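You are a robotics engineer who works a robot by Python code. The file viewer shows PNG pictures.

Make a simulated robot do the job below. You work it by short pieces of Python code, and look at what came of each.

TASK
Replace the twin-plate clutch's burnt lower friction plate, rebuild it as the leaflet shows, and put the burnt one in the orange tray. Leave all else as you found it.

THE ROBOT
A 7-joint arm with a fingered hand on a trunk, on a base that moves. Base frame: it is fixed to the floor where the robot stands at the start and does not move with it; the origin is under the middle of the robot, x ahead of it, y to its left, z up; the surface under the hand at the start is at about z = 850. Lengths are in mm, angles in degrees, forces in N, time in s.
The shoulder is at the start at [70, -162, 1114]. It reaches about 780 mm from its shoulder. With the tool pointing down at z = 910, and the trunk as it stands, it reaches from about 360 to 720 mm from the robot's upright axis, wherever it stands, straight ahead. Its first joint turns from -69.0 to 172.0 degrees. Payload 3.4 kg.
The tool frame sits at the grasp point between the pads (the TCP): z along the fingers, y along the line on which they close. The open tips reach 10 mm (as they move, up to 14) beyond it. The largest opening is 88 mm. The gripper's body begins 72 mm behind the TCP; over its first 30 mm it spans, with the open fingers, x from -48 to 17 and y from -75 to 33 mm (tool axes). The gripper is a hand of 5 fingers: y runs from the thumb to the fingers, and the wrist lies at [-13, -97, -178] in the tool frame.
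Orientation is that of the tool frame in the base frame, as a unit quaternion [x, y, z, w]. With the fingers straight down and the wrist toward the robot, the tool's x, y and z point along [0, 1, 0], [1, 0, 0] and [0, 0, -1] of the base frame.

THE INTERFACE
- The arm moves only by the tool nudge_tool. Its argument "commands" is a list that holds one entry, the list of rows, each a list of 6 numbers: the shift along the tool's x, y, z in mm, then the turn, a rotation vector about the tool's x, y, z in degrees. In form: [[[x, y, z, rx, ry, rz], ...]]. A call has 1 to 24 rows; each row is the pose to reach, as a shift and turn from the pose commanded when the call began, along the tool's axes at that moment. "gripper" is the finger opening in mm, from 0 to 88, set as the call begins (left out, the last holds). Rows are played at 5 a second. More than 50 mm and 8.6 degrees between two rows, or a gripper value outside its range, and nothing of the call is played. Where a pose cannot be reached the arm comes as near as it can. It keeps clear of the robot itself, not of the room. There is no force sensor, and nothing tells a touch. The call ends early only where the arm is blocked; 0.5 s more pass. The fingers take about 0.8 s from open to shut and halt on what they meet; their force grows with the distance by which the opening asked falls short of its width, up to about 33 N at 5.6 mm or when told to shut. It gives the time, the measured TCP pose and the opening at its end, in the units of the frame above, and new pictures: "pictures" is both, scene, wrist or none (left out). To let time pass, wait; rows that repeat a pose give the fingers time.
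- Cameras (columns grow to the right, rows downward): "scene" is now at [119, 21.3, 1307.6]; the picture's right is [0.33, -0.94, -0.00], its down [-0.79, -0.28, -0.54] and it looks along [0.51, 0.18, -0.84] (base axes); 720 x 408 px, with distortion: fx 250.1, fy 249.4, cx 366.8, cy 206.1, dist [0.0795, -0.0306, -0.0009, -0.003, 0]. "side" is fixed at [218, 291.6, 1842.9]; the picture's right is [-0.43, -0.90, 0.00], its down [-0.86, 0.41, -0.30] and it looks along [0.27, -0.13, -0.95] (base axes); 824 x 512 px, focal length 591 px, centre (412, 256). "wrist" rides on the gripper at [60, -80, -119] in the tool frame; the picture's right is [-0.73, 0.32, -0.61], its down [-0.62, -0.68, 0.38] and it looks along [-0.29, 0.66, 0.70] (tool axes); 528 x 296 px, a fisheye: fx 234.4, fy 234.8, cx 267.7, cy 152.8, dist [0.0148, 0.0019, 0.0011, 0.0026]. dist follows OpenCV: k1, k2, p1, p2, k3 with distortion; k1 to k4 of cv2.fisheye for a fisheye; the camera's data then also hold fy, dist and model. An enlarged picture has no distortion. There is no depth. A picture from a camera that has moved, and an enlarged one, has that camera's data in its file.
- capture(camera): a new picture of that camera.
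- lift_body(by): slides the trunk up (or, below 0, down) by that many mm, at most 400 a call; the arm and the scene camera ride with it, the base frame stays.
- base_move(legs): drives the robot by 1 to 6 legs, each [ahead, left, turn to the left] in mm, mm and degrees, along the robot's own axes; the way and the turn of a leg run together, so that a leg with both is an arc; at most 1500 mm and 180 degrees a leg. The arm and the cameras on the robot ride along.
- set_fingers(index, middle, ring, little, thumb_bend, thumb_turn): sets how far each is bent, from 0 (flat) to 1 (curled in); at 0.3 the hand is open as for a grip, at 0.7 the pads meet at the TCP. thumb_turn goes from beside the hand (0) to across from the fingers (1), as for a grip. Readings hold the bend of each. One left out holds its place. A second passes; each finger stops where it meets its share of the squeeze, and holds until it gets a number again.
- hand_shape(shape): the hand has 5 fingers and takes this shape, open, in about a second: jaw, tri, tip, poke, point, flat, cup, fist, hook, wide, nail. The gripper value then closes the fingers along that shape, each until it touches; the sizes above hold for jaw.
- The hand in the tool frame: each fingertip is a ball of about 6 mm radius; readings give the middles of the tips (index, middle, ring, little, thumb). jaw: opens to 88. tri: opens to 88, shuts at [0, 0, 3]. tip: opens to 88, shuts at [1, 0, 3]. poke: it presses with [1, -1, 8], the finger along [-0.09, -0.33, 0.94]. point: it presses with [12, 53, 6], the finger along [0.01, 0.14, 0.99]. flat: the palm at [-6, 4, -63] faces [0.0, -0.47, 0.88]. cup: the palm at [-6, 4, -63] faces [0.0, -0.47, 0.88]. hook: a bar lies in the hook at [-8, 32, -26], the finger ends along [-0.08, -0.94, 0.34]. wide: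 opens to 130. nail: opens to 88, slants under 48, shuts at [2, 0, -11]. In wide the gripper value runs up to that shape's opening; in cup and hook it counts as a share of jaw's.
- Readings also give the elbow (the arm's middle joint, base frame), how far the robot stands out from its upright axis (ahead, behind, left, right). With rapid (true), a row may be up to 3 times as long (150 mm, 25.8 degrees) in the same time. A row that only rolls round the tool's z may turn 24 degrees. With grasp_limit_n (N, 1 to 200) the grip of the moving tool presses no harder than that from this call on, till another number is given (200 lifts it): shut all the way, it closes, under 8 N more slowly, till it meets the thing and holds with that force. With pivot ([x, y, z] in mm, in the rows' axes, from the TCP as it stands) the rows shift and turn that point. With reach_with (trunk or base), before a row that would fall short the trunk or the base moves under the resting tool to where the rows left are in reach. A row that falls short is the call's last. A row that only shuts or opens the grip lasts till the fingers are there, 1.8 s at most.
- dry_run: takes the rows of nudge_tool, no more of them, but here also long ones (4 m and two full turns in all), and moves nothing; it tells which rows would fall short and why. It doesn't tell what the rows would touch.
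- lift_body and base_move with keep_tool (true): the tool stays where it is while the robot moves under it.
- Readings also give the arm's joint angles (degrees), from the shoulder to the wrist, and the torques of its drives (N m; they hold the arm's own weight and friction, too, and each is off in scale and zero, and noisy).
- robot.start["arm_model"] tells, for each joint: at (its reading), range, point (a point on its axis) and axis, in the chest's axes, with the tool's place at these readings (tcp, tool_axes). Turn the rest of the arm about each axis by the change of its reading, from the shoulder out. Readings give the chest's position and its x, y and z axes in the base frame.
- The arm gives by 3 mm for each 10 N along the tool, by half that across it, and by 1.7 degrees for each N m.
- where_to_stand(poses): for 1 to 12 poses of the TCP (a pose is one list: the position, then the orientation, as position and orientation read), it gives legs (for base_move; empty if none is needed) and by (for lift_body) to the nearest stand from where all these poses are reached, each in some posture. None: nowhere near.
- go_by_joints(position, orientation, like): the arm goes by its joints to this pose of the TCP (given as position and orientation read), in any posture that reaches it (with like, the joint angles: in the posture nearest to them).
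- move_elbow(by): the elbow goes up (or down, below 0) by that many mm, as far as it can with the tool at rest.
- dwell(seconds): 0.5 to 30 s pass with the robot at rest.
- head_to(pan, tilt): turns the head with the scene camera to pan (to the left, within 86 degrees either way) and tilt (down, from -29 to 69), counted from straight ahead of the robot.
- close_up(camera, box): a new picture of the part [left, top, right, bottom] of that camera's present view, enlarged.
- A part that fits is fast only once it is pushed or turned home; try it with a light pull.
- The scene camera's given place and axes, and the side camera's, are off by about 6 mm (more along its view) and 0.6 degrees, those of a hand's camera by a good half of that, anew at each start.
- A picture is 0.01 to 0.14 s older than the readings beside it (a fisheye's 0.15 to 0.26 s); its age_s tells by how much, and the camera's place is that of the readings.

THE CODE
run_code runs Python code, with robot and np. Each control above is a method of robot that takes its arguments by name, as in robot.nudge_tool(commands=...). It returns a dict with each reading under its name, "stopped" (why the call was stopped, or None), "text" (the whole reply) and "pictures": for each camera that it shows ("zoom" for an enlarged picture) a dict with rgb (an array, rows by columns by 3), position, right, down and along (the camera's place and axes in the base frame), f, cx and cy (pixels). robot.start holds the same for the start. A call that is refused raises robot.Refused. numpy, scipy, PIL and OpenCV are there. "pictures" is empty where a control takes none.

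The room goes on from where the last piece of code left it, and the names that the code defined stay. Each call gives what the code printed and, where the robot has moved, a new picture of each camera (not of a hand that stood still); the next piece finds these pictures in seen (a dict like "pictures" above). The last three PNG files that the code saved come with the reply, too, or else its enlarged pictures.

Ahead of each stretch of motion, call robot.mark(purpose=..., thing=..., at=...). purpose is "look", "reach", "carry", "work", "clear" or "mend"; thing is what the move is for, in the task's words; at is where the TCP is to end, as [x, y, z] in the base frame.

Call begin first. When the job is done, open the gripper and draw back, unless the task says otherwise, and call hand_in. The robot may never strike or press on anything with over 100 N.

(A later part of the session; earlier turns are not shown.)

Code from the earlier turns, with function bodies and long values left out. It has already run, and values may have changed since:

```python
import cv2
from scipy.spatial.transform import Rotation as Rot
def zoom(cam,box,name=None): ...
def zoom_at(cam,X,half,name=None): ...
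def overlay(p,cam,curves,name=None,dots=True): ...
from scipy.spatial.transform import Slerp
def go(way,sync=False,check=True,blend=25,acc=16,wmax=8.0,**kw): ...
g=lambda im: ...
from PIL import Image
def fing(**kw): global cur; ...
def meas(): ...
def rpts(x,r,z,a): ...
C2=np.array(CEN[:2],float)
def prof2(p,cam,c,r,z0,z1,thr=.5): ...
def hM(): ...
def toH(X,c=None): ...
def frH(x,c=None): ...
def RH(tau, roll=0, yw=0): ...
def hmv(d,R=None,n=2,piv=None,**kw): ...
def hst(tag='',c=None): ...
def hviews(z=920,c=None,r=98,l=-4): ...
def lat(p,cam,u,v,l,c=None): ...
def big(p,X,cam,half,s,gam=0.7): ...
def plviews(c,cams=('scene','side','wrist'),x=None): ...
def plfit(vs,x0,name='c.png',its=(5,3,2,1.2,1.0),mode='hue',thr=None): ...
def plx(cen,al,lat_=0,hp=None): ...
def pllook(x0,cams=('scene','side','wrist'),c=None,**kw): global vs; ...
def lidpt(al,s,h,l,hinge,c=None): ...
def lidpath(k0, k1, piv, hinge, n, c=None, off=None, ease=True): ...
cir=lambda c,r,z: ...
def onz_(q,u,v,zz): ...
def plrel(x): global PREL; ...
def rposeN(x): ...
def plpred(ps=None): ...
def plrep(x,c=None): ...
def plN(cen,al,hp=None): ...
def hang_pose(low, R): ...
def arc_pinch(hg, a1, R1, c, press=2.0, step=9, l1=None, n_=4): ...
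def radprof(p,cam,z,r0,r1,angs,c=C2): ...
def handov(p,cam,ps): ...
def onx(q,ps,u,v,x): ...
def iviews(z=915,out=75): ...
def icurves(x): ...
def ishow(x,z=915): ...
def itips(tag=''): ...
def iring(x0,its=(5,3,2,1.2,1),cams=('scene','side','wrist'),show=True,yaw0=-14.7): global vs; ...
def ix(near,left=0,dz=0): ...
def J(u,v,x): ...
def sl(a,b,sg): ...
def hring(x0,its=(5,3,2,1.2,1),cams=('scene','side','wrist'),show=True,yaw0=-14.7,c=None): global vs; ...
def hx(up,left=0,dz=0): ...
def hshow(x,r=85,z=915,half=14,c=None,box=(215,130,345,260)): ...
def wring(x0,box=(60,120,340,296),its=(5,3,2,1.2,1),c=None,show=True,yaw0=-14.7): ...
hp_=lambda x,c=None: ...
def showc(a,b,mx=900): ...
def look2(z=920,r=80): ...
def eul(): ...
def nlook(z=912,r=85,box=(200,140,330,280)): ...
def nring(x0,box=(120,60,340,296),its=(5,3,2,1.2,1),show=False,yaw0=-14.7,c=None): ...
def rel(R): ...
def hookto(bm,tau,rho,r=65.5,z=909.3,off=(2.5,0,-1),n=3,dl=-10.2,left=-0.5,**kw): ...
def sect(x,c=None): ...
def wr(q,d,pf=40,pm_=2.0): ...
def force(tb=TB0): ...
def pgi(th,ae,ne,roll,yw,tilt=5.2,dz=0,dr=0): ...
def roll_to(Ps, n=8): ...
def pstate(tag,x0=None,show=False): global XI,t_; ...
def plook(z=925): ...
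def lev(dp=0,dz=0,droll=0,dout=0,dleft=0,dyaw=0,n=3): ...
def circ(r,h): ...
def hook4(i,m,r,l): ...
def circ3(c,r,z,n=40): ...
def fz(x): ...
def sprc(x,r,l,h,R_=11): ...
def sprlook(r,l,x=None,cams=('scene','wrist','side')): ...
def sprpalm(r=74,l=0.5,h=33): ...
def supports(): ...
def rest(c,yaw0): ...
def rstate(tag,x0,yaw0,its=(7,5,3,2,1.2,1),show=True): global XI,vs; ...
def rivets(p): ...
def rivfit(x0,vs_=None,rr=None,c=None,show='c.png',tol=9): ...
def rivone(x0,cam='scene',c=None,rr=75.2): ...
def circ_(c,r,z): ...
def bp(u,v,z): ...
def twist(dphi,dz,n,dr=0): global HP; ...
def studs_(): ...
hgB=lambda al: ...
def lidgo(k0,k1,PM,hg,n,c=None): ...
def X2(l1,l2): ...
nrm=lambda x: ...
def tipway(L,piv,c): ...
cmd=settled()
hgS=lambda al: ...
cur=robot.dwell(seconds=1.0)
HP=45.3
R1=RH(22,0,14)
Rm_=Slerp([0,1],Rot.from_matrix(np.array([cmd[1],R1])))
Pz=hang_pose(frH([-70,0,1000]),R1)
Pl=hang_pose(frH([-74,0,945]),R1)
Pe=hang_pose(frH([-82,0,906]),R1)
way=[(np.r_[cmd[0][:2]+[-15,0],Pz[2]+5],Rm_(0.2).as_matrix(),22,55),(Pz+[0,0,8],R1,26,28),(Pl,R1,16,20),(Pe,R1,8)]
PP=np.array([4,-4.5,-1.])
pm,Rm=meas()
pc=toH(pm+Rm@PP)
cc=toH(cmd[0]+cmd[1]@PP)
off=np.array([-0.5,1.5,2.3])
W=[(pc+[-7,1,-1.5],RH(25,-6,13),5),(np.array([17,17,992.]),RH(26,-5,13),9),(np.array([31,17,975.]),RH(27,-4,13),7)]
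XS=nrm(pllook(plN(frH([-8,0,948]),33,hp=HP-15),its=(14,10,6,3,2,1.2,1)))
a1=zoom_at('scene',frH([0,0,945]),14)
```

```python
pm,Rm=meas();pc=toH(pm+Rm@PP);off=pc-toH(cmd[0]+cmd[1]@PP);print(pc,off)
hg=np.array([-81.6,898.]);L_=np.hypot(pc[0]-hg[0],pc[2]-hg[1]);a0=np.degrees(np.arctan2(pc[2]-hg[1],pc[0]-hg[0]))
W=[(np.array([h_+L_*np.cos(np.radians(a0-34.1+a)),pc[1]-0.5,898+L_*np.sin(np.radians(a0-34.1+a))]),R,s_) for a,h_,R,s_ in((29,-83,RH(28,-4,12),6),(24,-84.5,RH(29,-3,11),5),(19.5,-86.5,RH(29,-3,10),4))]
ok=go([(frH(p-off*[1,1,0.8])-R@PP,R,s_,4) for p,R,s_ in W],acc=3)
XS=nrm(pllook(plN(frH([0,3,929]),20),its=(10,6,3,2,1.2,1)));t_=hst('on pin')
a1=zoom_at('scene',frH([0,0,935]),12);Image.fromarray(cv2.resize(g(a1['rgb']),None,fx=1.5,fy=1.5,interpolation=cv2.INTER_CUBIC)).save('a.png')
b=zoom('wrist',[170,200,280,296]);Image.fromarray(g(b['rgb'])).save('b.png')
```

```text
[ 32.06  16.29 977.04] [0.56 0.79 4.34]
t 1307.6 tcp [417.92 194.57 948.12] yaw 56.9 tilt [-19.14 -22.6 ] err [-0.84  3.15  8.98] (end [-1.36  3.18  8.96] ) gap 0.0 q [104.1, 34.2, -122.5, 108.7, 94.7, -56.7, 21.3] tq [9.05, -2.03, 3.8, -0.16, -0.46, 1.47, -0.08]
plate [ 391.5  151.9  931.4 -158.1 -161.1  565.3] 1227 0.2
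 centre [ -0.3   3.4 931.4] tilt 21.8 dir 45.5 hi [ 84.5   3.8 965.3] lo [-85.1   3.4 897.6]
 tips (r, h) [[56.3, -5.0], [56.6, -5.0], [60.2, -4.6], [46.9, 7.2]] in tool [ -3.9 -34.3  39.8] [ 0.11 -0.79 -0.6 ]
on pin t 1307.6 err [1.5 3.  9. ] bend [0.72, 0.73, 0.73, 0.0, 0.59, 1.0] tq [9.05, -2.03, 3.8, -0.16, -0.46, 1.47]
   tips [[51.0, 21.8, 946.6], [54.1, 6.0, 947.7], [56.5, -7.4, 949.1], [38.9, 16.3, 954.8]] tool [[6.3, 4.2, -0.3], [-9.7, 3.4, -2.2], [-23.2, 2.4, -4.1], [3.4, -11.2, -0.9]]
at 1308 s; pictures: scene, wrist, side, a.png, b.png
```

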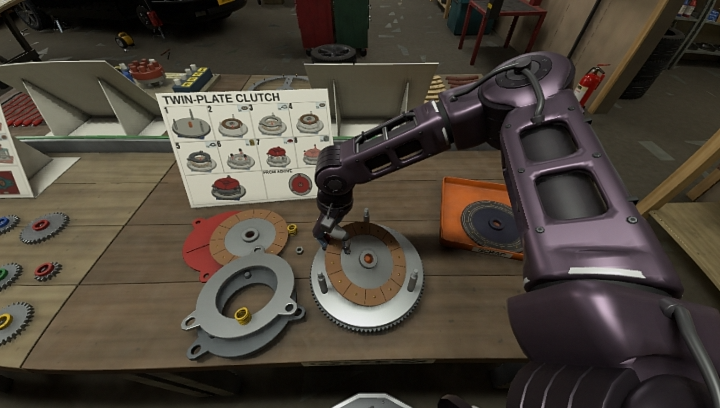

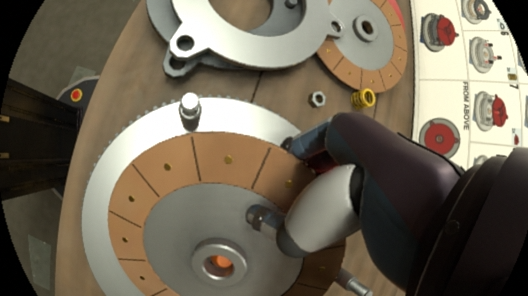

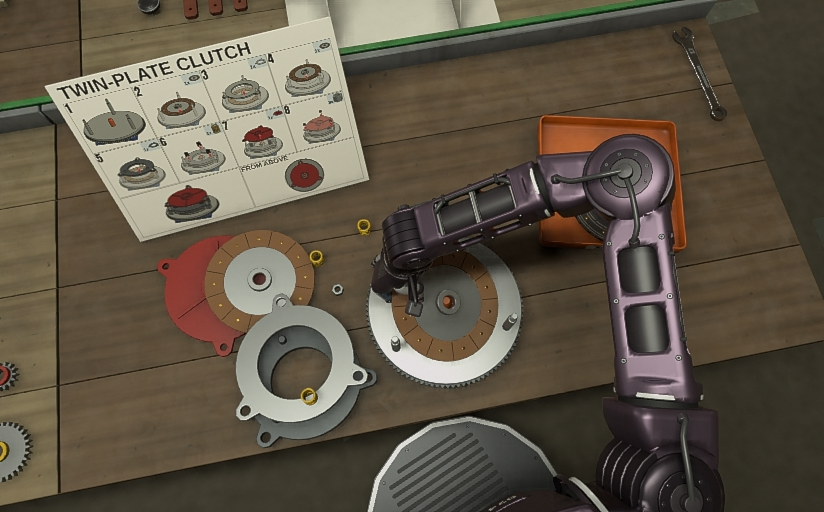

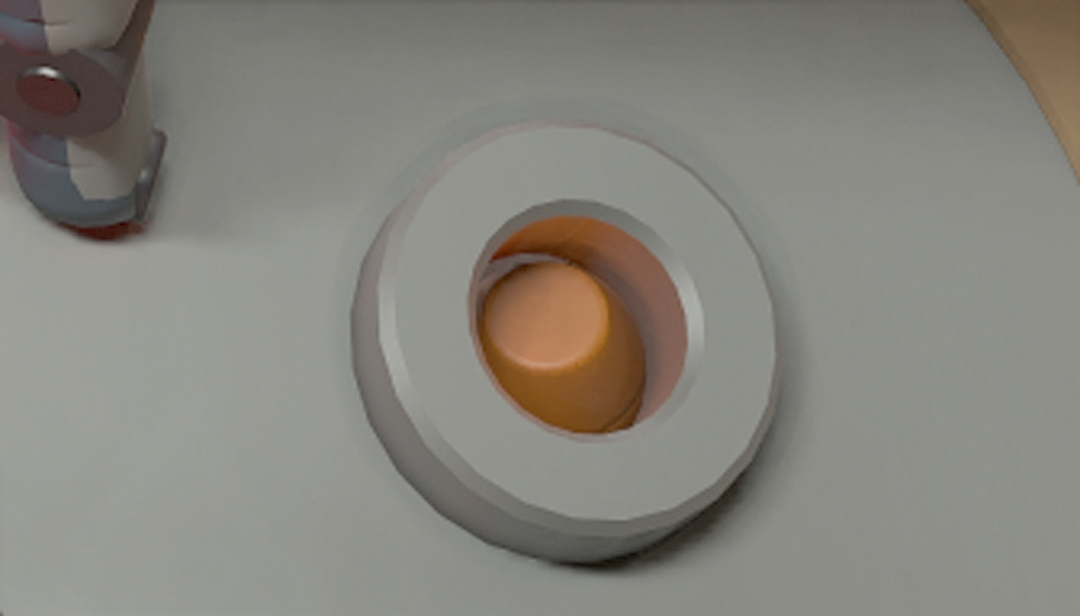

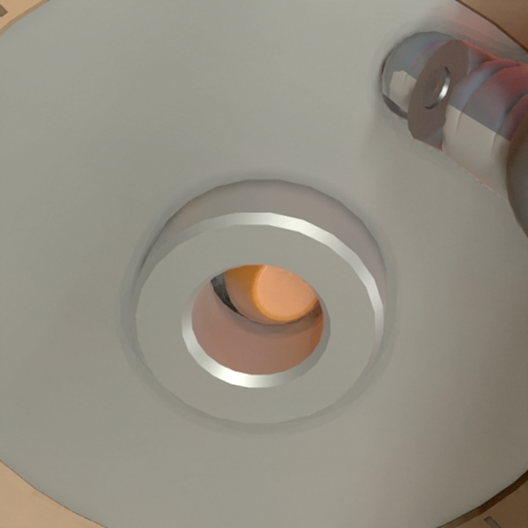

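```python
import inspect, linecache
t_=hst('now')
a1=zoom_at('scene',frH([0,0,925]),130);Image.fromarray(g(a1['rgb'])).save('a.png')
a2=zoom_at('side',frH([0,0,925]),150);Image.fromarray(g(a2['rgb'])).save('b.png')
w=robot.capture(camera='wrist')['pictures']['wrist'];Image.fromarray(g(w['rgb'])).resize((1056,592)).save('c.png')
plrep(XS)
```

```text
now t 1307.6 err [1.5 3.  9. ] bend [0.72, 0.73, 0.73, 0.0, 0.59, 1.0] tq [9.05, -2.03, 3.8, -0.16, -0.46, 1.47]
   tips [[51.0, 21.8, 946.6], [54.1, 6.0, 947.7], [56.5, -7.4, 949.1], [38.9, 16.3, 954.8]] tool [[6.3, 4.2, -0.3], [-9.7, 3.4, -2.2], [-23.2, 2.4, -4.1], [3.4, -11.2, -0.9]]
 centre [ -0.3   3.4 931.4] tilt 21.8 dir 45.5 hi [ 84.5   3.8 965.3] lo [-85.1   3.4 897.6]
 tips (r, h) [[56.3, -5.0], [56.6, -5.0], [60.2, -4.6], [46.9, 7.2]] in tool [ -3.9 -34.3  39.8] [ 0.11 -0.79 -0.6 ]
at 1308 s; pictures: a.png, b.png, c.png
```

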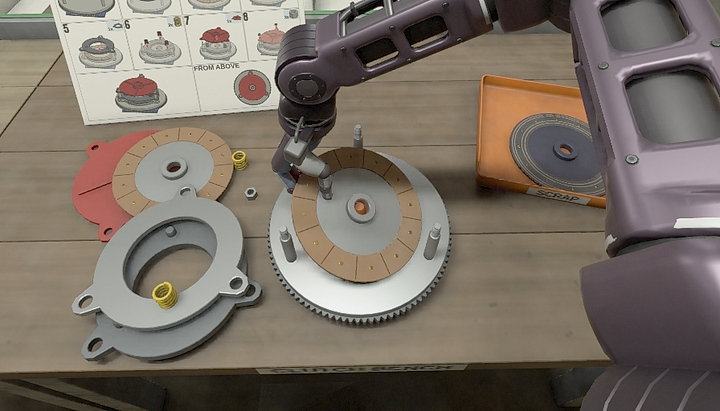

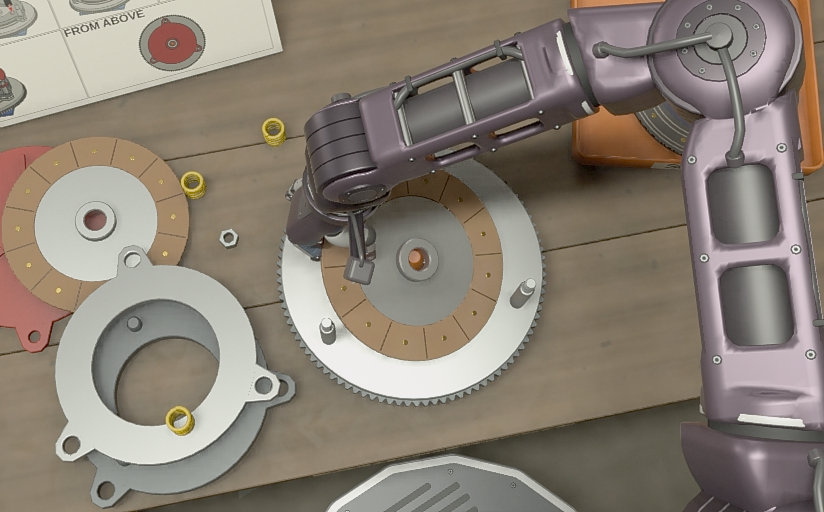

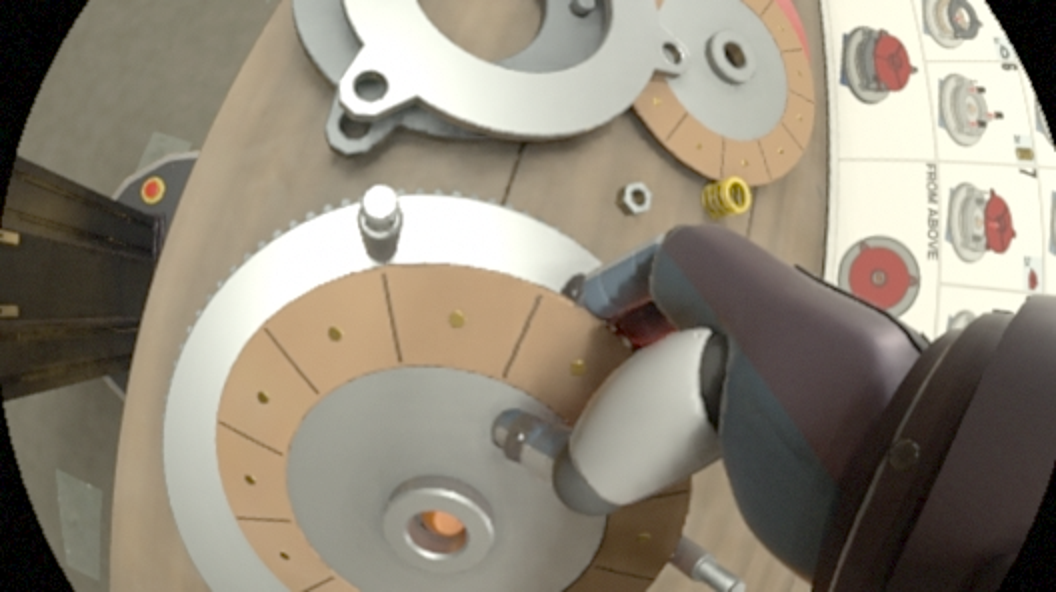

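```python
robot.mark(purpose='carry',thing='spare friction plate (lower it onto the pin)',at=[float(x) for x in frH([92,3,905])])
fing(thumb_bend=0.0,thumb_turn=0.8)
XS=nrm(pllook(XS,its=(10,6,3,2,1.2,1)));t_=hst('open')
a1=zoom_at('scene',frH([0,0,935]),12);Image.fromarray(cv2.resize(g(a1['rgb']),None,fx=1.5,fy=1.5,interpolation=cv2.INTER_CUBIC)).save('a.png')
b=zoom('wrist',[170,140,370,296]);Image.fromarray(g(b['rgb'])).save('b.png')
```

```text
1308.9 bend [0.72, 0.73, 0.71, 0.0, 0.23, 0.76] tips [[6.3, 4.2, -0.3], [-9.7, 3.4, -2.2], [-23.2, 5.3, -2.1], [27.5, -59.8, -5.4]] None
plate [  389.8   147.4   936.2 -7879.6 -8927.6 27185.4] 837 0.24
 centre [ -4.7   1.5 936.2] tilt 23.7 dir 48.6 hi [ 78.8   6.2 972.9] lo [-88.2  -3.7 899.6]
 tips (r, h) [[55.9, -19.5], [55.7, -19.2], [59.1, -22.1], [34.4, 36.0]] in tool [ -4.2 -45.5  30.2] [ 0.1  -0.79 -0.61]
open t 1308.9 err [1.2 3.  2. ] bend [0.72, 0.73, 0.71, 0.0, 0.23, 0.76] tq [12.47, -1.5, 5.43, -0.15, 0.12, -0.04]
   tips [[50.8, 21.8, 939.8], [53.8, 6.0, 940.9], [57.7, -7.0, 939.2], [-5.5, 31.5, 975.9]] tool [[6.3, 4.2, -0.3], [-9.7, 3.4, -2.2], [-23.2, 5.3, -2.1], [27.5, -59.8, -5.4]]
at 1310 s; pictures: scene, wrist, side, a.png, b.png
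```

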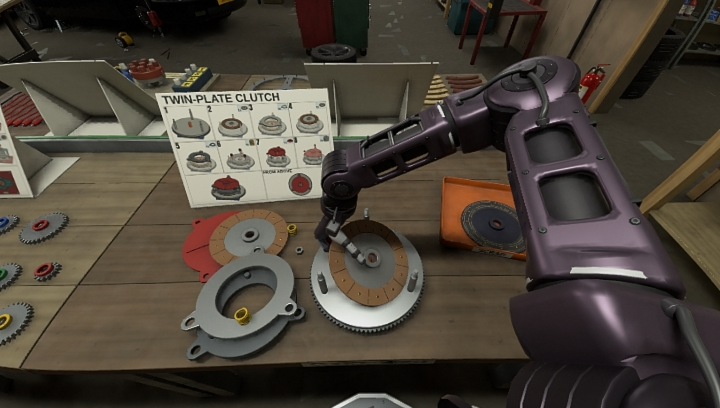

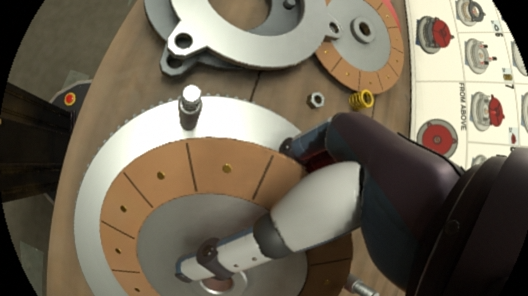

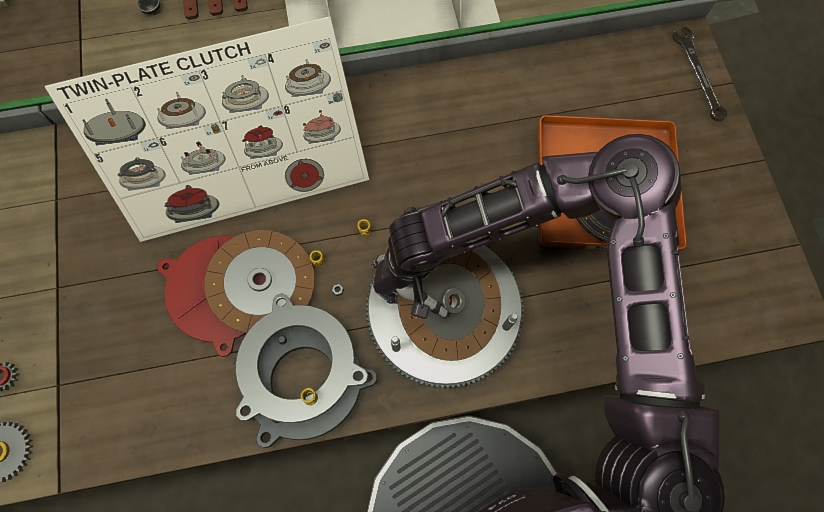

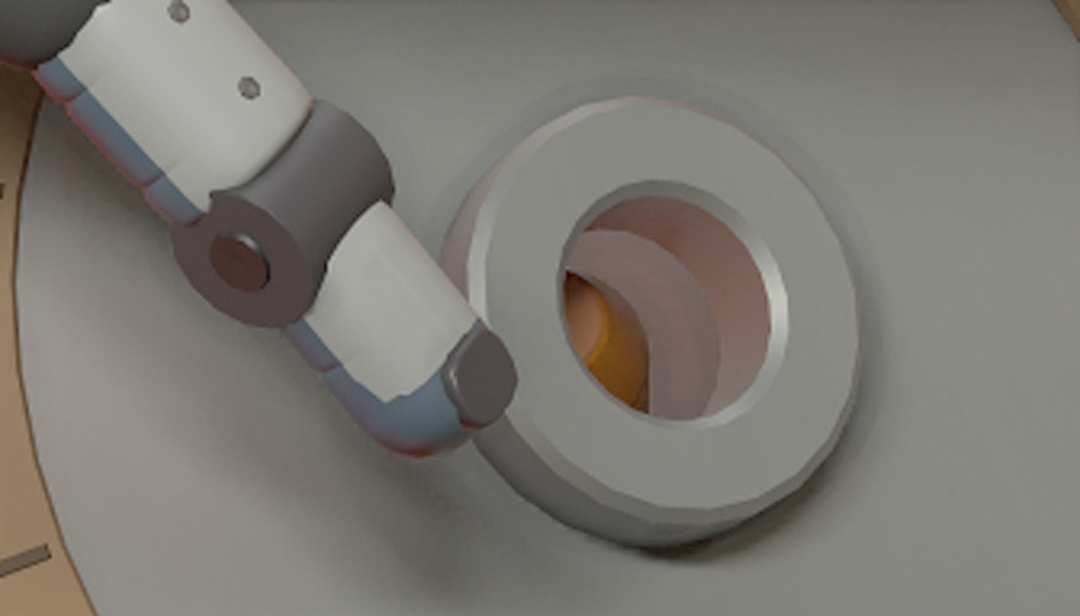

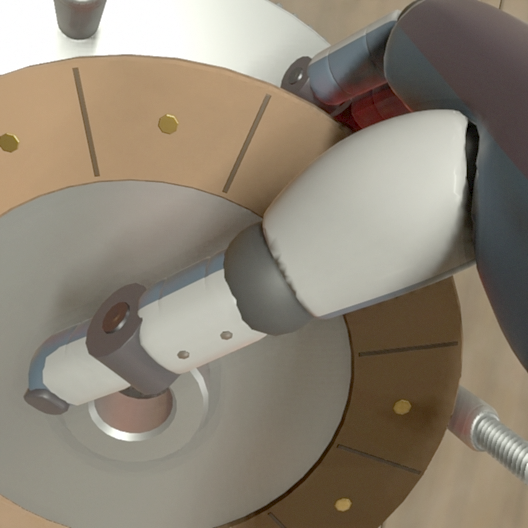

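```python
XS=nrm(pllook(XS,its=(6,3,2,1.2,1)))
for cam in ('scene','side','wrist'):
    try: x_=nrm(rivone(XS,cam))
    except Exception as e: print(cam,e)
a=np.linspace(0,2*np.pi,90)
def pincirc(r,z): return np.c_[C2[0]+r*np.cos(a),C2[1]+r*np.sin(a),np.full(len(a),z)]
ims=[]
for cam,half in (('scene',12),('side',16)):
    p=zoom_at(cam,frH([-3,0,938]),half)
    im=overlay(dict(p,rgb=g(p['rgb'])),cam,[rpts(XS,20.2,12.3,a),rpts(XS,11,12.3,a),rpts(XS,11,0,a),pincirc(5.9,934.7),pincirc(10,928)])
    Image.fromarray(np.ascontiguousarray(im)).save('a.png' if cam=='scene' else 'b.png')
print(cur['bend'])
```

```text
plate [ 388.6  145.5  938.4 -324.3 -348.4  952.1] 1023 0.19
 centre [ -6.9   1.  938.4] tilt 26.6 dir 47.1 hi [ 74.7   3.5 979.2] lo [-88.5  -1.1 897.5]
 tips (r, h) [[56.1, -24.8], [55.6, -24.9], [58.8, -28.0], [35.8, 32.6]] in tool [ -4.2 -48.5  29.3] [ 0.11 -0.81 -0.57]
rivets [1, 0, 0] r 76.0 ph -2.9 rms 0.0 [389.5 145.9 938.9 -15.3 -16.4  44.7]
 centre [ -6.    0.6 938.9] tilt 26.7 dir 47.0 hi [ 75.5   3.2 979.9] lo [-87.6  -1.5 898. ]
 tips (r, h) [[55.2, -25.0], [54.6, -25.1], [57.7, -28.2], [35.6, 32.4]] in tool [ -4.7 -48.1  28.4] [ 0.11 -0.81 -0.57]
rivets [0, 5, 0] r 76.0 ph -4.5 rms 5.37 [386.1 142.9 938.1  -0.8 -11.3  45.7]
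 centre [-10.6   0.9 938.1] tilt 14.0 dir 86.0 hi [ 56.5  58.8 960.2] lo [-77.9 -56.7 916.1]
 tips (r, h) [[63.5, -12.9], [63.9, -9.8], [68.0, -10.2], [37.8, 30.9]] in tool [ -3.7 -51.5  31.3] [-0.07 -0.65 -0.76]
code476:19: RuntimeWarning: Mean of empty slice.
  an=np.array([o[4] for o in obs]);ph=np.angle(np.exp(12j*an).mean())/12;k=np.round((an-ph)/(np.pi/6))
numpy/_core/_methods.py:144: RuntimeWarning: invalid value encountered in scalar divide
  ret = ret.dtype.type(ret / rcount)
wrist Initial guess is outside of provided bounds
[0.72, 0.73, 0.71, 0.0, 0.23, 0.76]
at 1310 s; pictures: a.png, b.png
```

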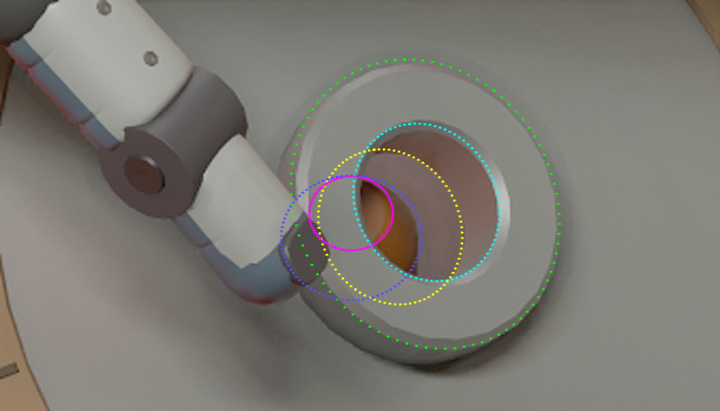

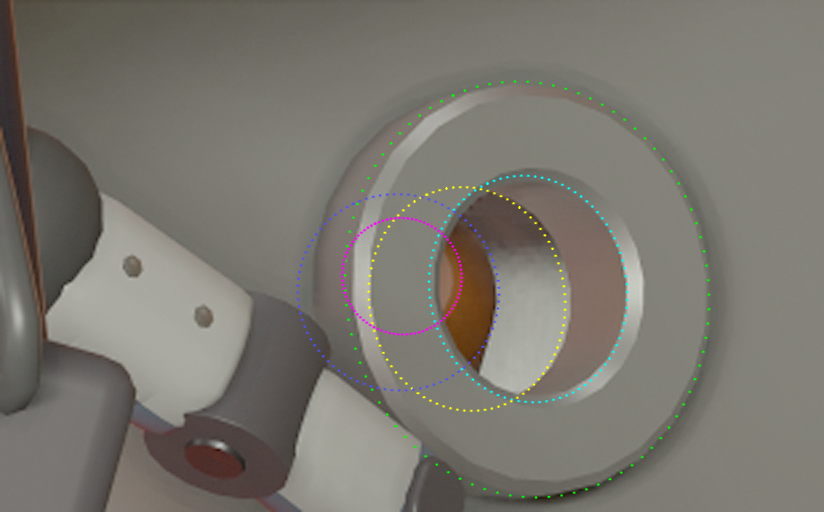

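```python
r_=robot.capture(camera='wrist');print([k for k in r_.keys()]);print(r_['text'][:900])
```

```text
['stopped', 'text', 'taken', 'pictures']
taken
at 1310 s; pictures: none, as the robot has not moved
```

```python
fing(thumb_bend=0.0,thumb_turn=0.3)
XS=nrm(pllook(XS,its=(10,6,3,2,1.2,1)));t_=hst('aside')
a1=zoom_at('scene',frH([50,0,950]),40);Image.fromarray(g(a1['rgb'])).save('a.png')
b=zoom('wrist',[220,100,380,260]);Image.fromarray(g(b['rgb'])).save('b.png')
```

```text
1310.9 bend [0.72, 0.73, 0.76, 0.0, 0.04, 0.29] tips [[7.3, 2.2, -0.9], [-9.5, 2.3, -1.9], [-21.2, -5.9, -8.8], [77.4, -52.6, -42.7]] None
plate [388.3 145.1 934.7  -3.1  -3.4  10.6] 1042 0.21
 centre [ -7.4   0.9 934.7] tilt 23.6 dir 47.7 hi [ 76.2   4.2 971.3] lo [-90.9  -2.8 898.1]
 tips (r, h) [[57.7, -17.5], [57.1, -18.7], [59.7, -9.3], [94.1, 58.2]] in tool [ -4.  -47.1  31.9] [ 0.1  -0.79 -0.61]
aside t 1310.9 err [0.8 2.6 1.3] bend [0.72, 0.73, 0.76, 0.0, 0.04, 0.29] tq [11.97, -0.57, 5.71, -0.49, 0.18, 0.05]
   tips [[48.8, 22.1, 940.5], [52.3, 5.6, 940.5], [50.6, -7.1, 949.8], [9.5, 82.8, 1007.1]] tool [[7.3, 2.2, -0.9], [-9.5, 2.3, -1.9], [-21.2, -5.9, -8.8], [77.4, -52.6, -42.7]]
at 1311 s; pictures: scene, wrist, side, a.png, b.png
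```

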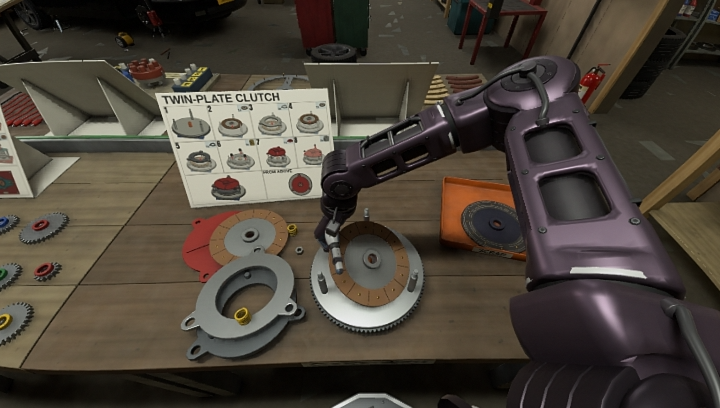

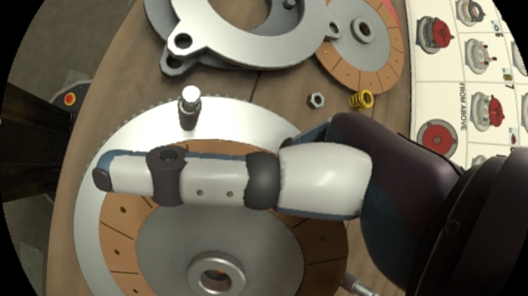

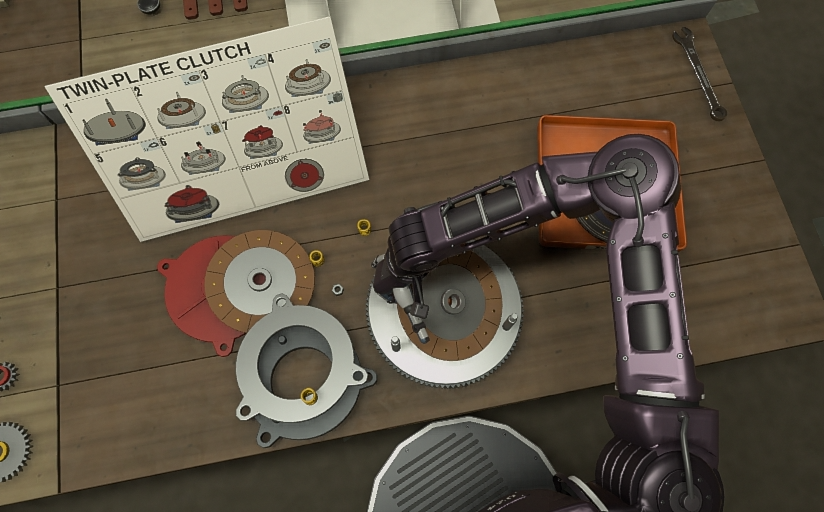

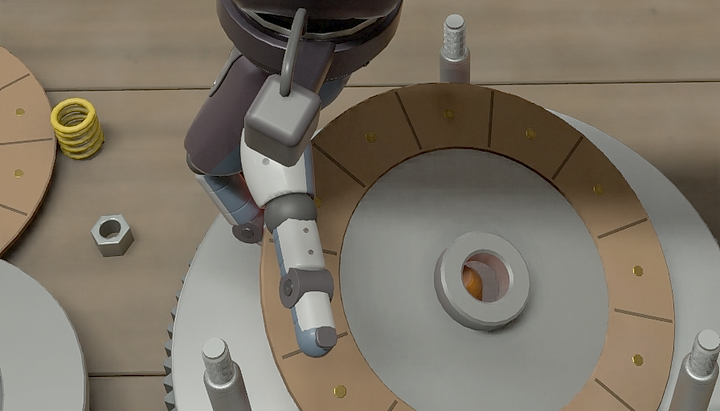

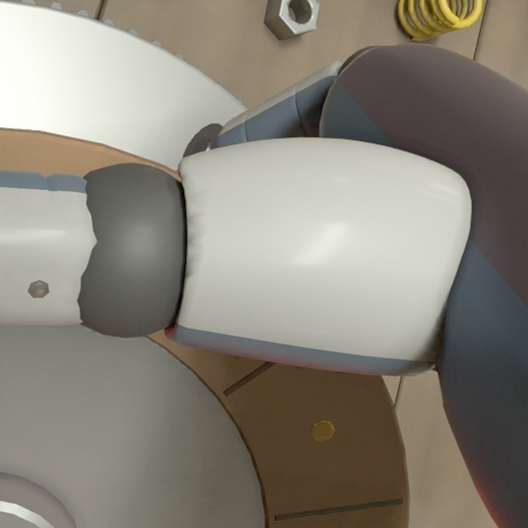

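```python
ok=go([(cmd[0]+hM()@[9,0,-11],cmd[1],3)],acc=3)
XS=nrm(pllook(plN(frH([-5,1,930]),20.5),its=(10,6,3,2,1.2,1)));t_=hst('lower')
a=np.linspace(0,2*np.pi,90)
def borelook(X,cams=(('scene',12),('side',16))):
    for cam,half in cams:
        p=zoom_at(cam,X[:3]+[0,0,5],half)
        im=overlay(dict(p,rgb=g(p['rgb'])),cam,[rpts(X,20.2,12.3,a),rpts(X,11,12.3,a),rpts(X,11,0,a),pincirc(5.9,934.7),pincirc(10,928)])
        Image.fromarray(np.ascontiguousarray(im)).save('a.png' if cam=='scene' else 'b.png')
borelook(XS)
```

```text
t 1312.6 tcp [422.85 200.84 930.53] yaw 57.0 tilt [-17.81 -21.01] err [-2.24  3.02  2.39] (end [-0.89  1.78  1.66] ) gap 84.4 q [101.7, 34.1, -122.7, 108.0, 91.2, -53.4, 22.2] tq [11.55, -1.61, 5.0, -0.81, 0.03, 0.2, 0.01]
plate [  389.2   146.    931.7 -6568.5 -7174.8 23795.4] 1096 0.18
 centre [ -6.1   0.9 931.7] tilt 22.2 dir 47.5 hi [ 78.4   4.2 966.3] lo [-90.5  -2.1 897.2]
 tips (r, h) [[62.1, -25.7], [61.8, -26.9], [64.8, -17.6], [95.3, 49.9]] in tool [ -2.5 -57.1  29.1] [ 0.1  -0.77 -0.63]
lower t 1312.6 err [0.6 2.8 2. ] bend [0.72, 0.73, 0.76, 0.0, 0.04, 0.28] tq [11.55, -1.61, 5.0, -0.81, 0.03, 0.2]
   tips [[57.6, 22.2, 930.3], [61.1, 5.8, 930.2], [60.1, -7.2, 939.6], [18.3, 82.9, 996.9]] tool [[7.3, 2.2, -0.9], [-9.5, 2.3, -1.9], [-21.6, -5.3, -9.2], [77.4, -52.6, -42.7]]
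at 1313 s; pictures: scene, wrist, side, a.png, b.png
```

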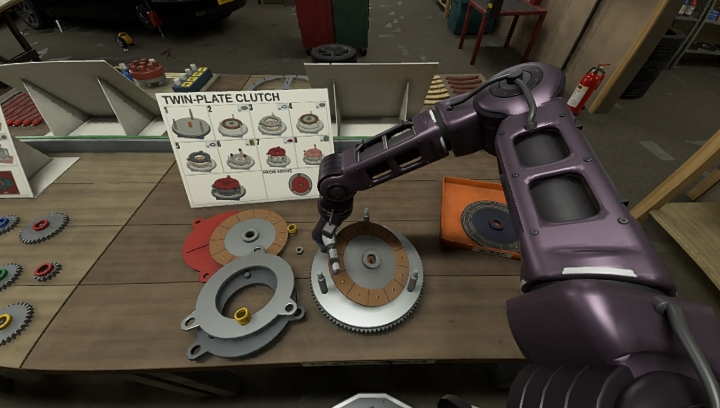

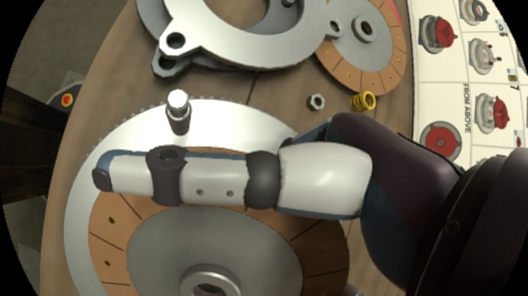

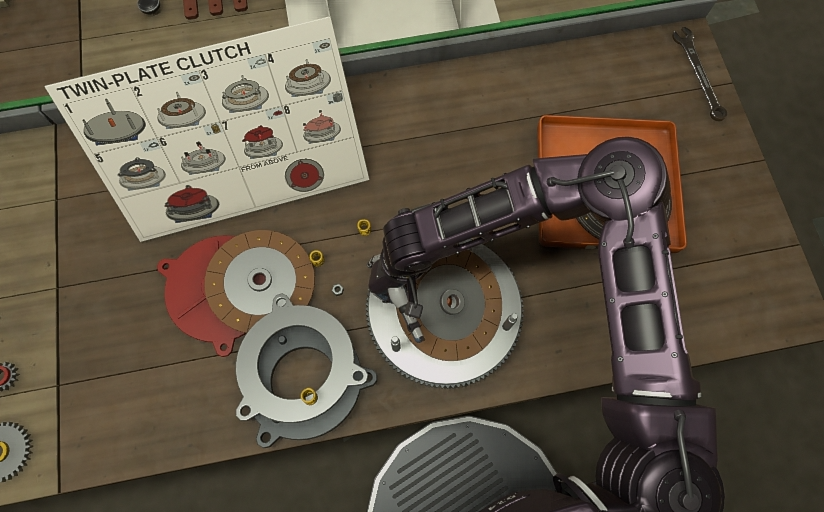

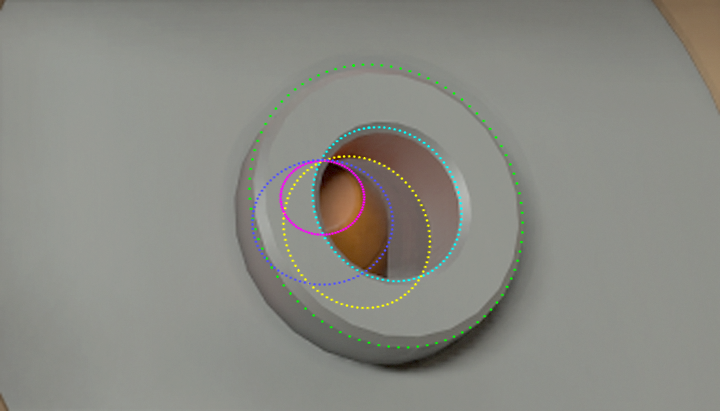

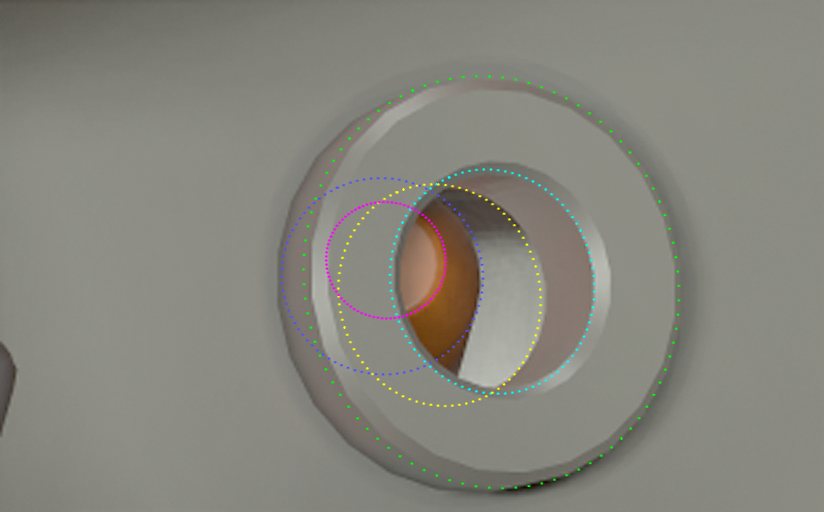

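```python
robot.mark(purpose='mend',thing='spare friction plate (bore edge rests on the pin)',at=[float(x) for x in cmd[0]+hM()@[-7,-3,19]])
fing(index=0.73,middle=0.73,ring=0.71,thumb_bend=0.0,thumb_turn=1.0)
ok=go([(cmd[0]+hM()@[-8,-4,20],cmd[1],7)],acc=4)
XS=nrm(pllook(XS,its=(6,3,2,1.2,1)));t_=hst('under')
```

```text
1313.9 bend [0.73, 0.73, 0.71, 0.0, 0.11, 0.89] tips [[5.0, -0.2, 0.3], [-8.6, 1.7, -1.6], [-23.3, 4.4, -1.3], [11.3, -63.7, -5.5]] None
t 1315.3 tcp [421.7  190.41 950.13] yaw 56.9 tilt [-17.78 -21.08] err [-0.6   1.09  1.99] (end [-0.51  1.08  0.36] ) gap 49.5 q [105.9, 35.9, -123.6, 110.2, 94.1, -54.4, 21.0] tq [12.32, -1.67, 5.73, -1.07, 0.17, 0.04, 0.0]
plate [ 388.6  144.1  934.4 -177.8 -502.  1217.5] 1224 0.24
 centre [ -7.9   0.  934.4] tilt 23.6 dir 70.5 hi [ 67.7  35.8 971. ] lo [-83.7 -35.4 897.8]
 tips (r, h) [[58.1, -8.2], [61.3, -8.1], [66.5, -9.6], [22.1, 44.8]] in tool [  0.1 -42.9  40.4] [-0.06 -0.78 -0.62]
under t 1315.3 err [0.4 1.2 1.2] bend [0.73, 0.73, 0.71, 0.0, 0.03, 0.94] tq [12.32, -1.67, 5.73, -1.07, 0.17, 0.04]
   tips [[46.8, 14.5, 949.8], [52.0, 0.9, 949.5], [56.8, -13.1, 947.1], [-5.3, -0.2, 984.3]] tool [[5.7, -0.6, 0.1], [-8.6, 1.7, -1.6], [-23.3, 4.4, -1.3], [2.1, -64.5, -4.6]]
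at 1315 s; pictures: scene, wrist, side
```

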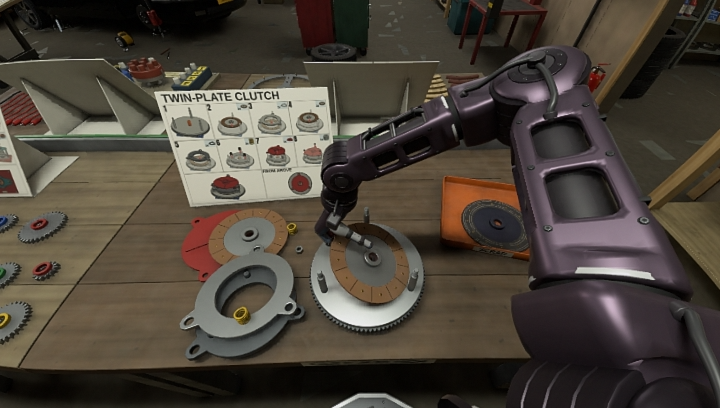

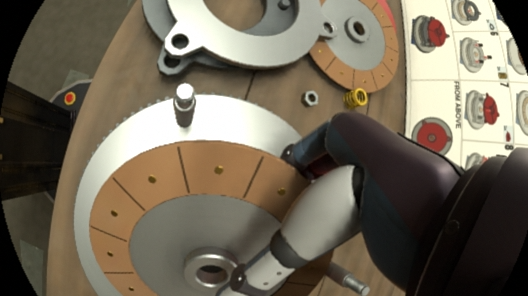

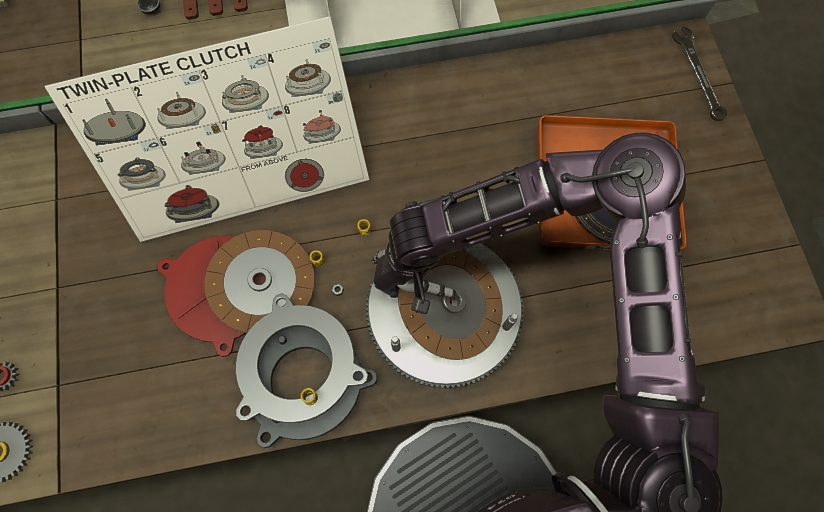

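```python
fing(thumb_bend=0.95,thumb_turn=1.0)
cur=robot.dwell(seconds=0.8)
XS=nrm(pllook(XS,its=(8,5,3,2,1.2,1)));t_=hst('pinch')
borelook(XS)
```

```text
1316.6 bend [0.7, 0.72, 0.7, 0.0, 0.63, 1.0] tips [[2.7, 6.5, 1.6], [-7.4, 4.0, -0.1], [-23.0, 5.7, -0.2], [-0.7, -10.0, 1.6]] None
plate [391.  145.9 932.9  -0.3  -0.4   1.3] 1244 0.2
 centre [ -4.9  -0.5 932.9] tilt 22.1 dir 55.9 hi [ 78.2  15.4 967.2] lo [-88.1 -15.9 898.6]
 tips (r, h) [[58.8, -8.2], [58.6, -4.8], [62.5, -6.0], [47.6, 4.7]] in tool [ -2.5 -36.8  42.2] [ 0.04 -0.79 -0.61]
pinch t 1317.4 err [-0.9  2.4  3.1] bend [0.71, 0.72, 0.71, 0.0, 0.62, 1.0] tq [12.02, -1.05, 6.06, -1.17, -0.33, 1.17]
   tips [[50.4, 15.5, 947.3], [51.2, 1.2, 950.3], [54.6, -12.4, 949.2], [36.7, 7.3, 955.2]] tool [[4.4, 5.8, 1.5], [-9.6, 2.5, -0.9], [-23.6, 3.5, -1.1], [-0.9, -11.2, 1.8]]
at 1317 s; pictures: scene, wrist, side, a.png, b.png
```

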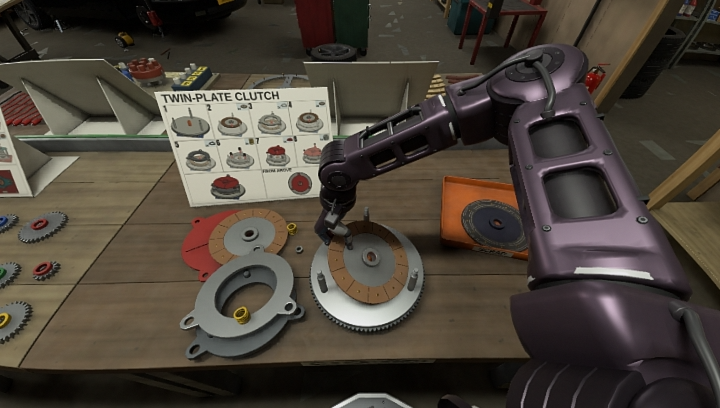

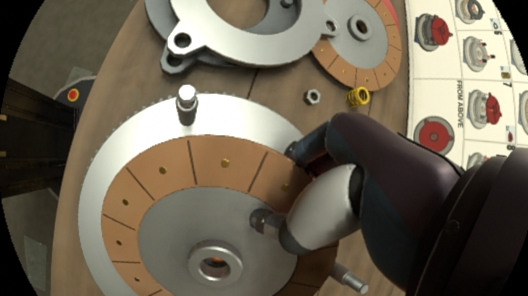

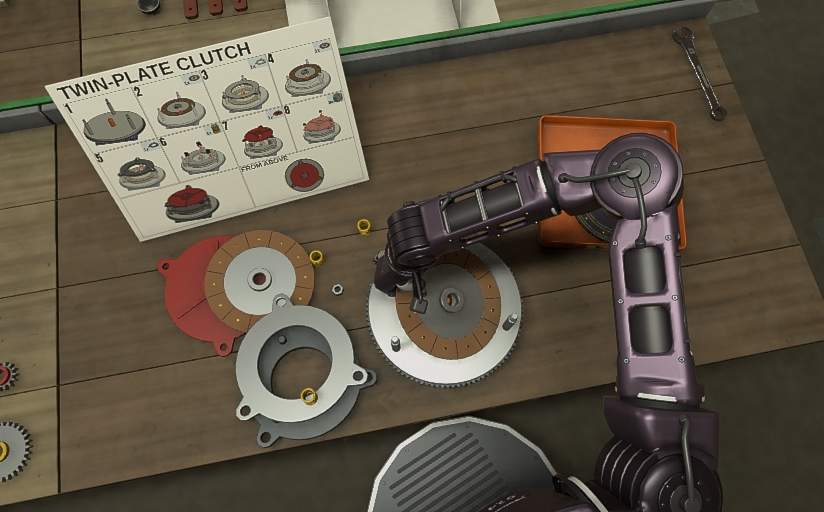

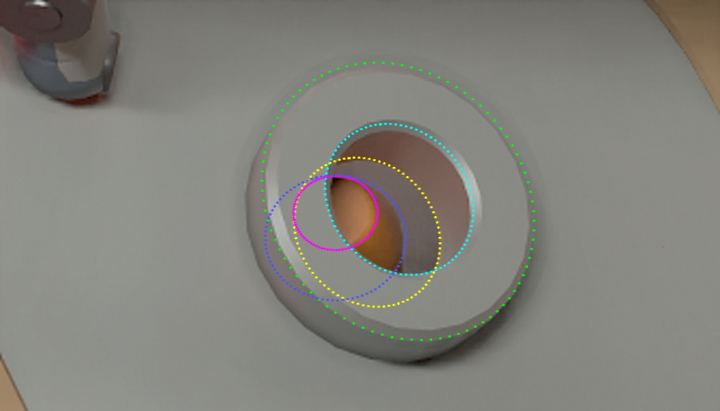

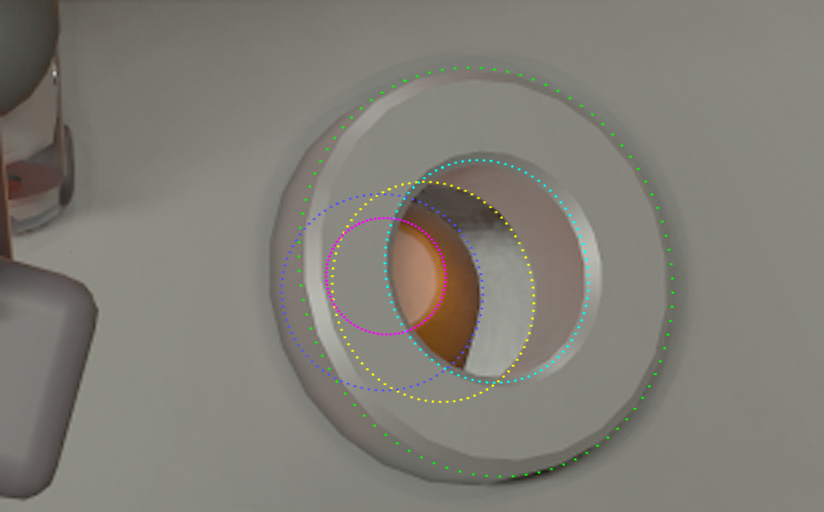

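```python
robot.mark(purpose='carry',thing='spare friction plate (lower it onto the pin)',at=[float(x) for x in cmd[0]+hM()@[6,0,-10]])
PP=np.array([-3,-4.,0]);p0=toH(cmd[0]+cmd[1]@PP)
ok=go(tipway([(p0+[4,0.3,0],RH(29,-2,10),2.5),(p0+[6.5,0.3,-9.5],RH(29.5,-1,9),3)],PP,None),acc=3)
XS=nrm(pllook(plN(frH([-1,0,928]),19),its=(8,5,3,2,1.2,1)));t_=hst('down')
borelook(XS)
```

```text
t 1318.9 tcp [425.29 194.3  942.29] yaw 55.2 tilt [-17.95 -23.57] err [-1.49  0.2   3.81] (end [-2.08  0.7   3.82] ) gap 3.2 q [105.1, 32.7, -124.1, 108.1, 93.3, -56.0, 23.1] tq [10.91, -1.09, 4.98, -1.47, -0.61, 1.15, -0.02]
plate [ 394.8  149.1  926.4 -305.5 -512.8 1762.6] 1109 0.25
 centre [  0.   -0.9 926.4] tilt 18.7 dir 59.2 hi [ 84.   19.7 955.7] lo [-83.9 -21.9 897.1]
 tips (r, h) [[61.4, -8.3], [59.3, -6.3], [63.9, -7.6], [50.0, 5.5]] in tool [ -2.1 -38.5  41.8] [-0.01 -0.76 -0.65]
down t 1318.9 err [-0.9  1.6  3.8] bend [0.71, 0.72, 0.7, 0.0, 0.61, 1.0] tq [10.91, -1.09, 4.98, -1.47, -0.61, 1.15]
   tips [[58.9, 14.2, 938.2], [58.3, 1.6, 939.0], [62.8, -9.1, 938.3], [45.0, 6.7, 947.6]] tool [[3.6, 7.3, 0.4], [-8.7, 4.5, 0.9], [-20.0, 7.1, 0.0], [-1.4, -10.4, 0.1]]
at 1319 s; pictures: scene, wrist, side, a.png, b.png
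```

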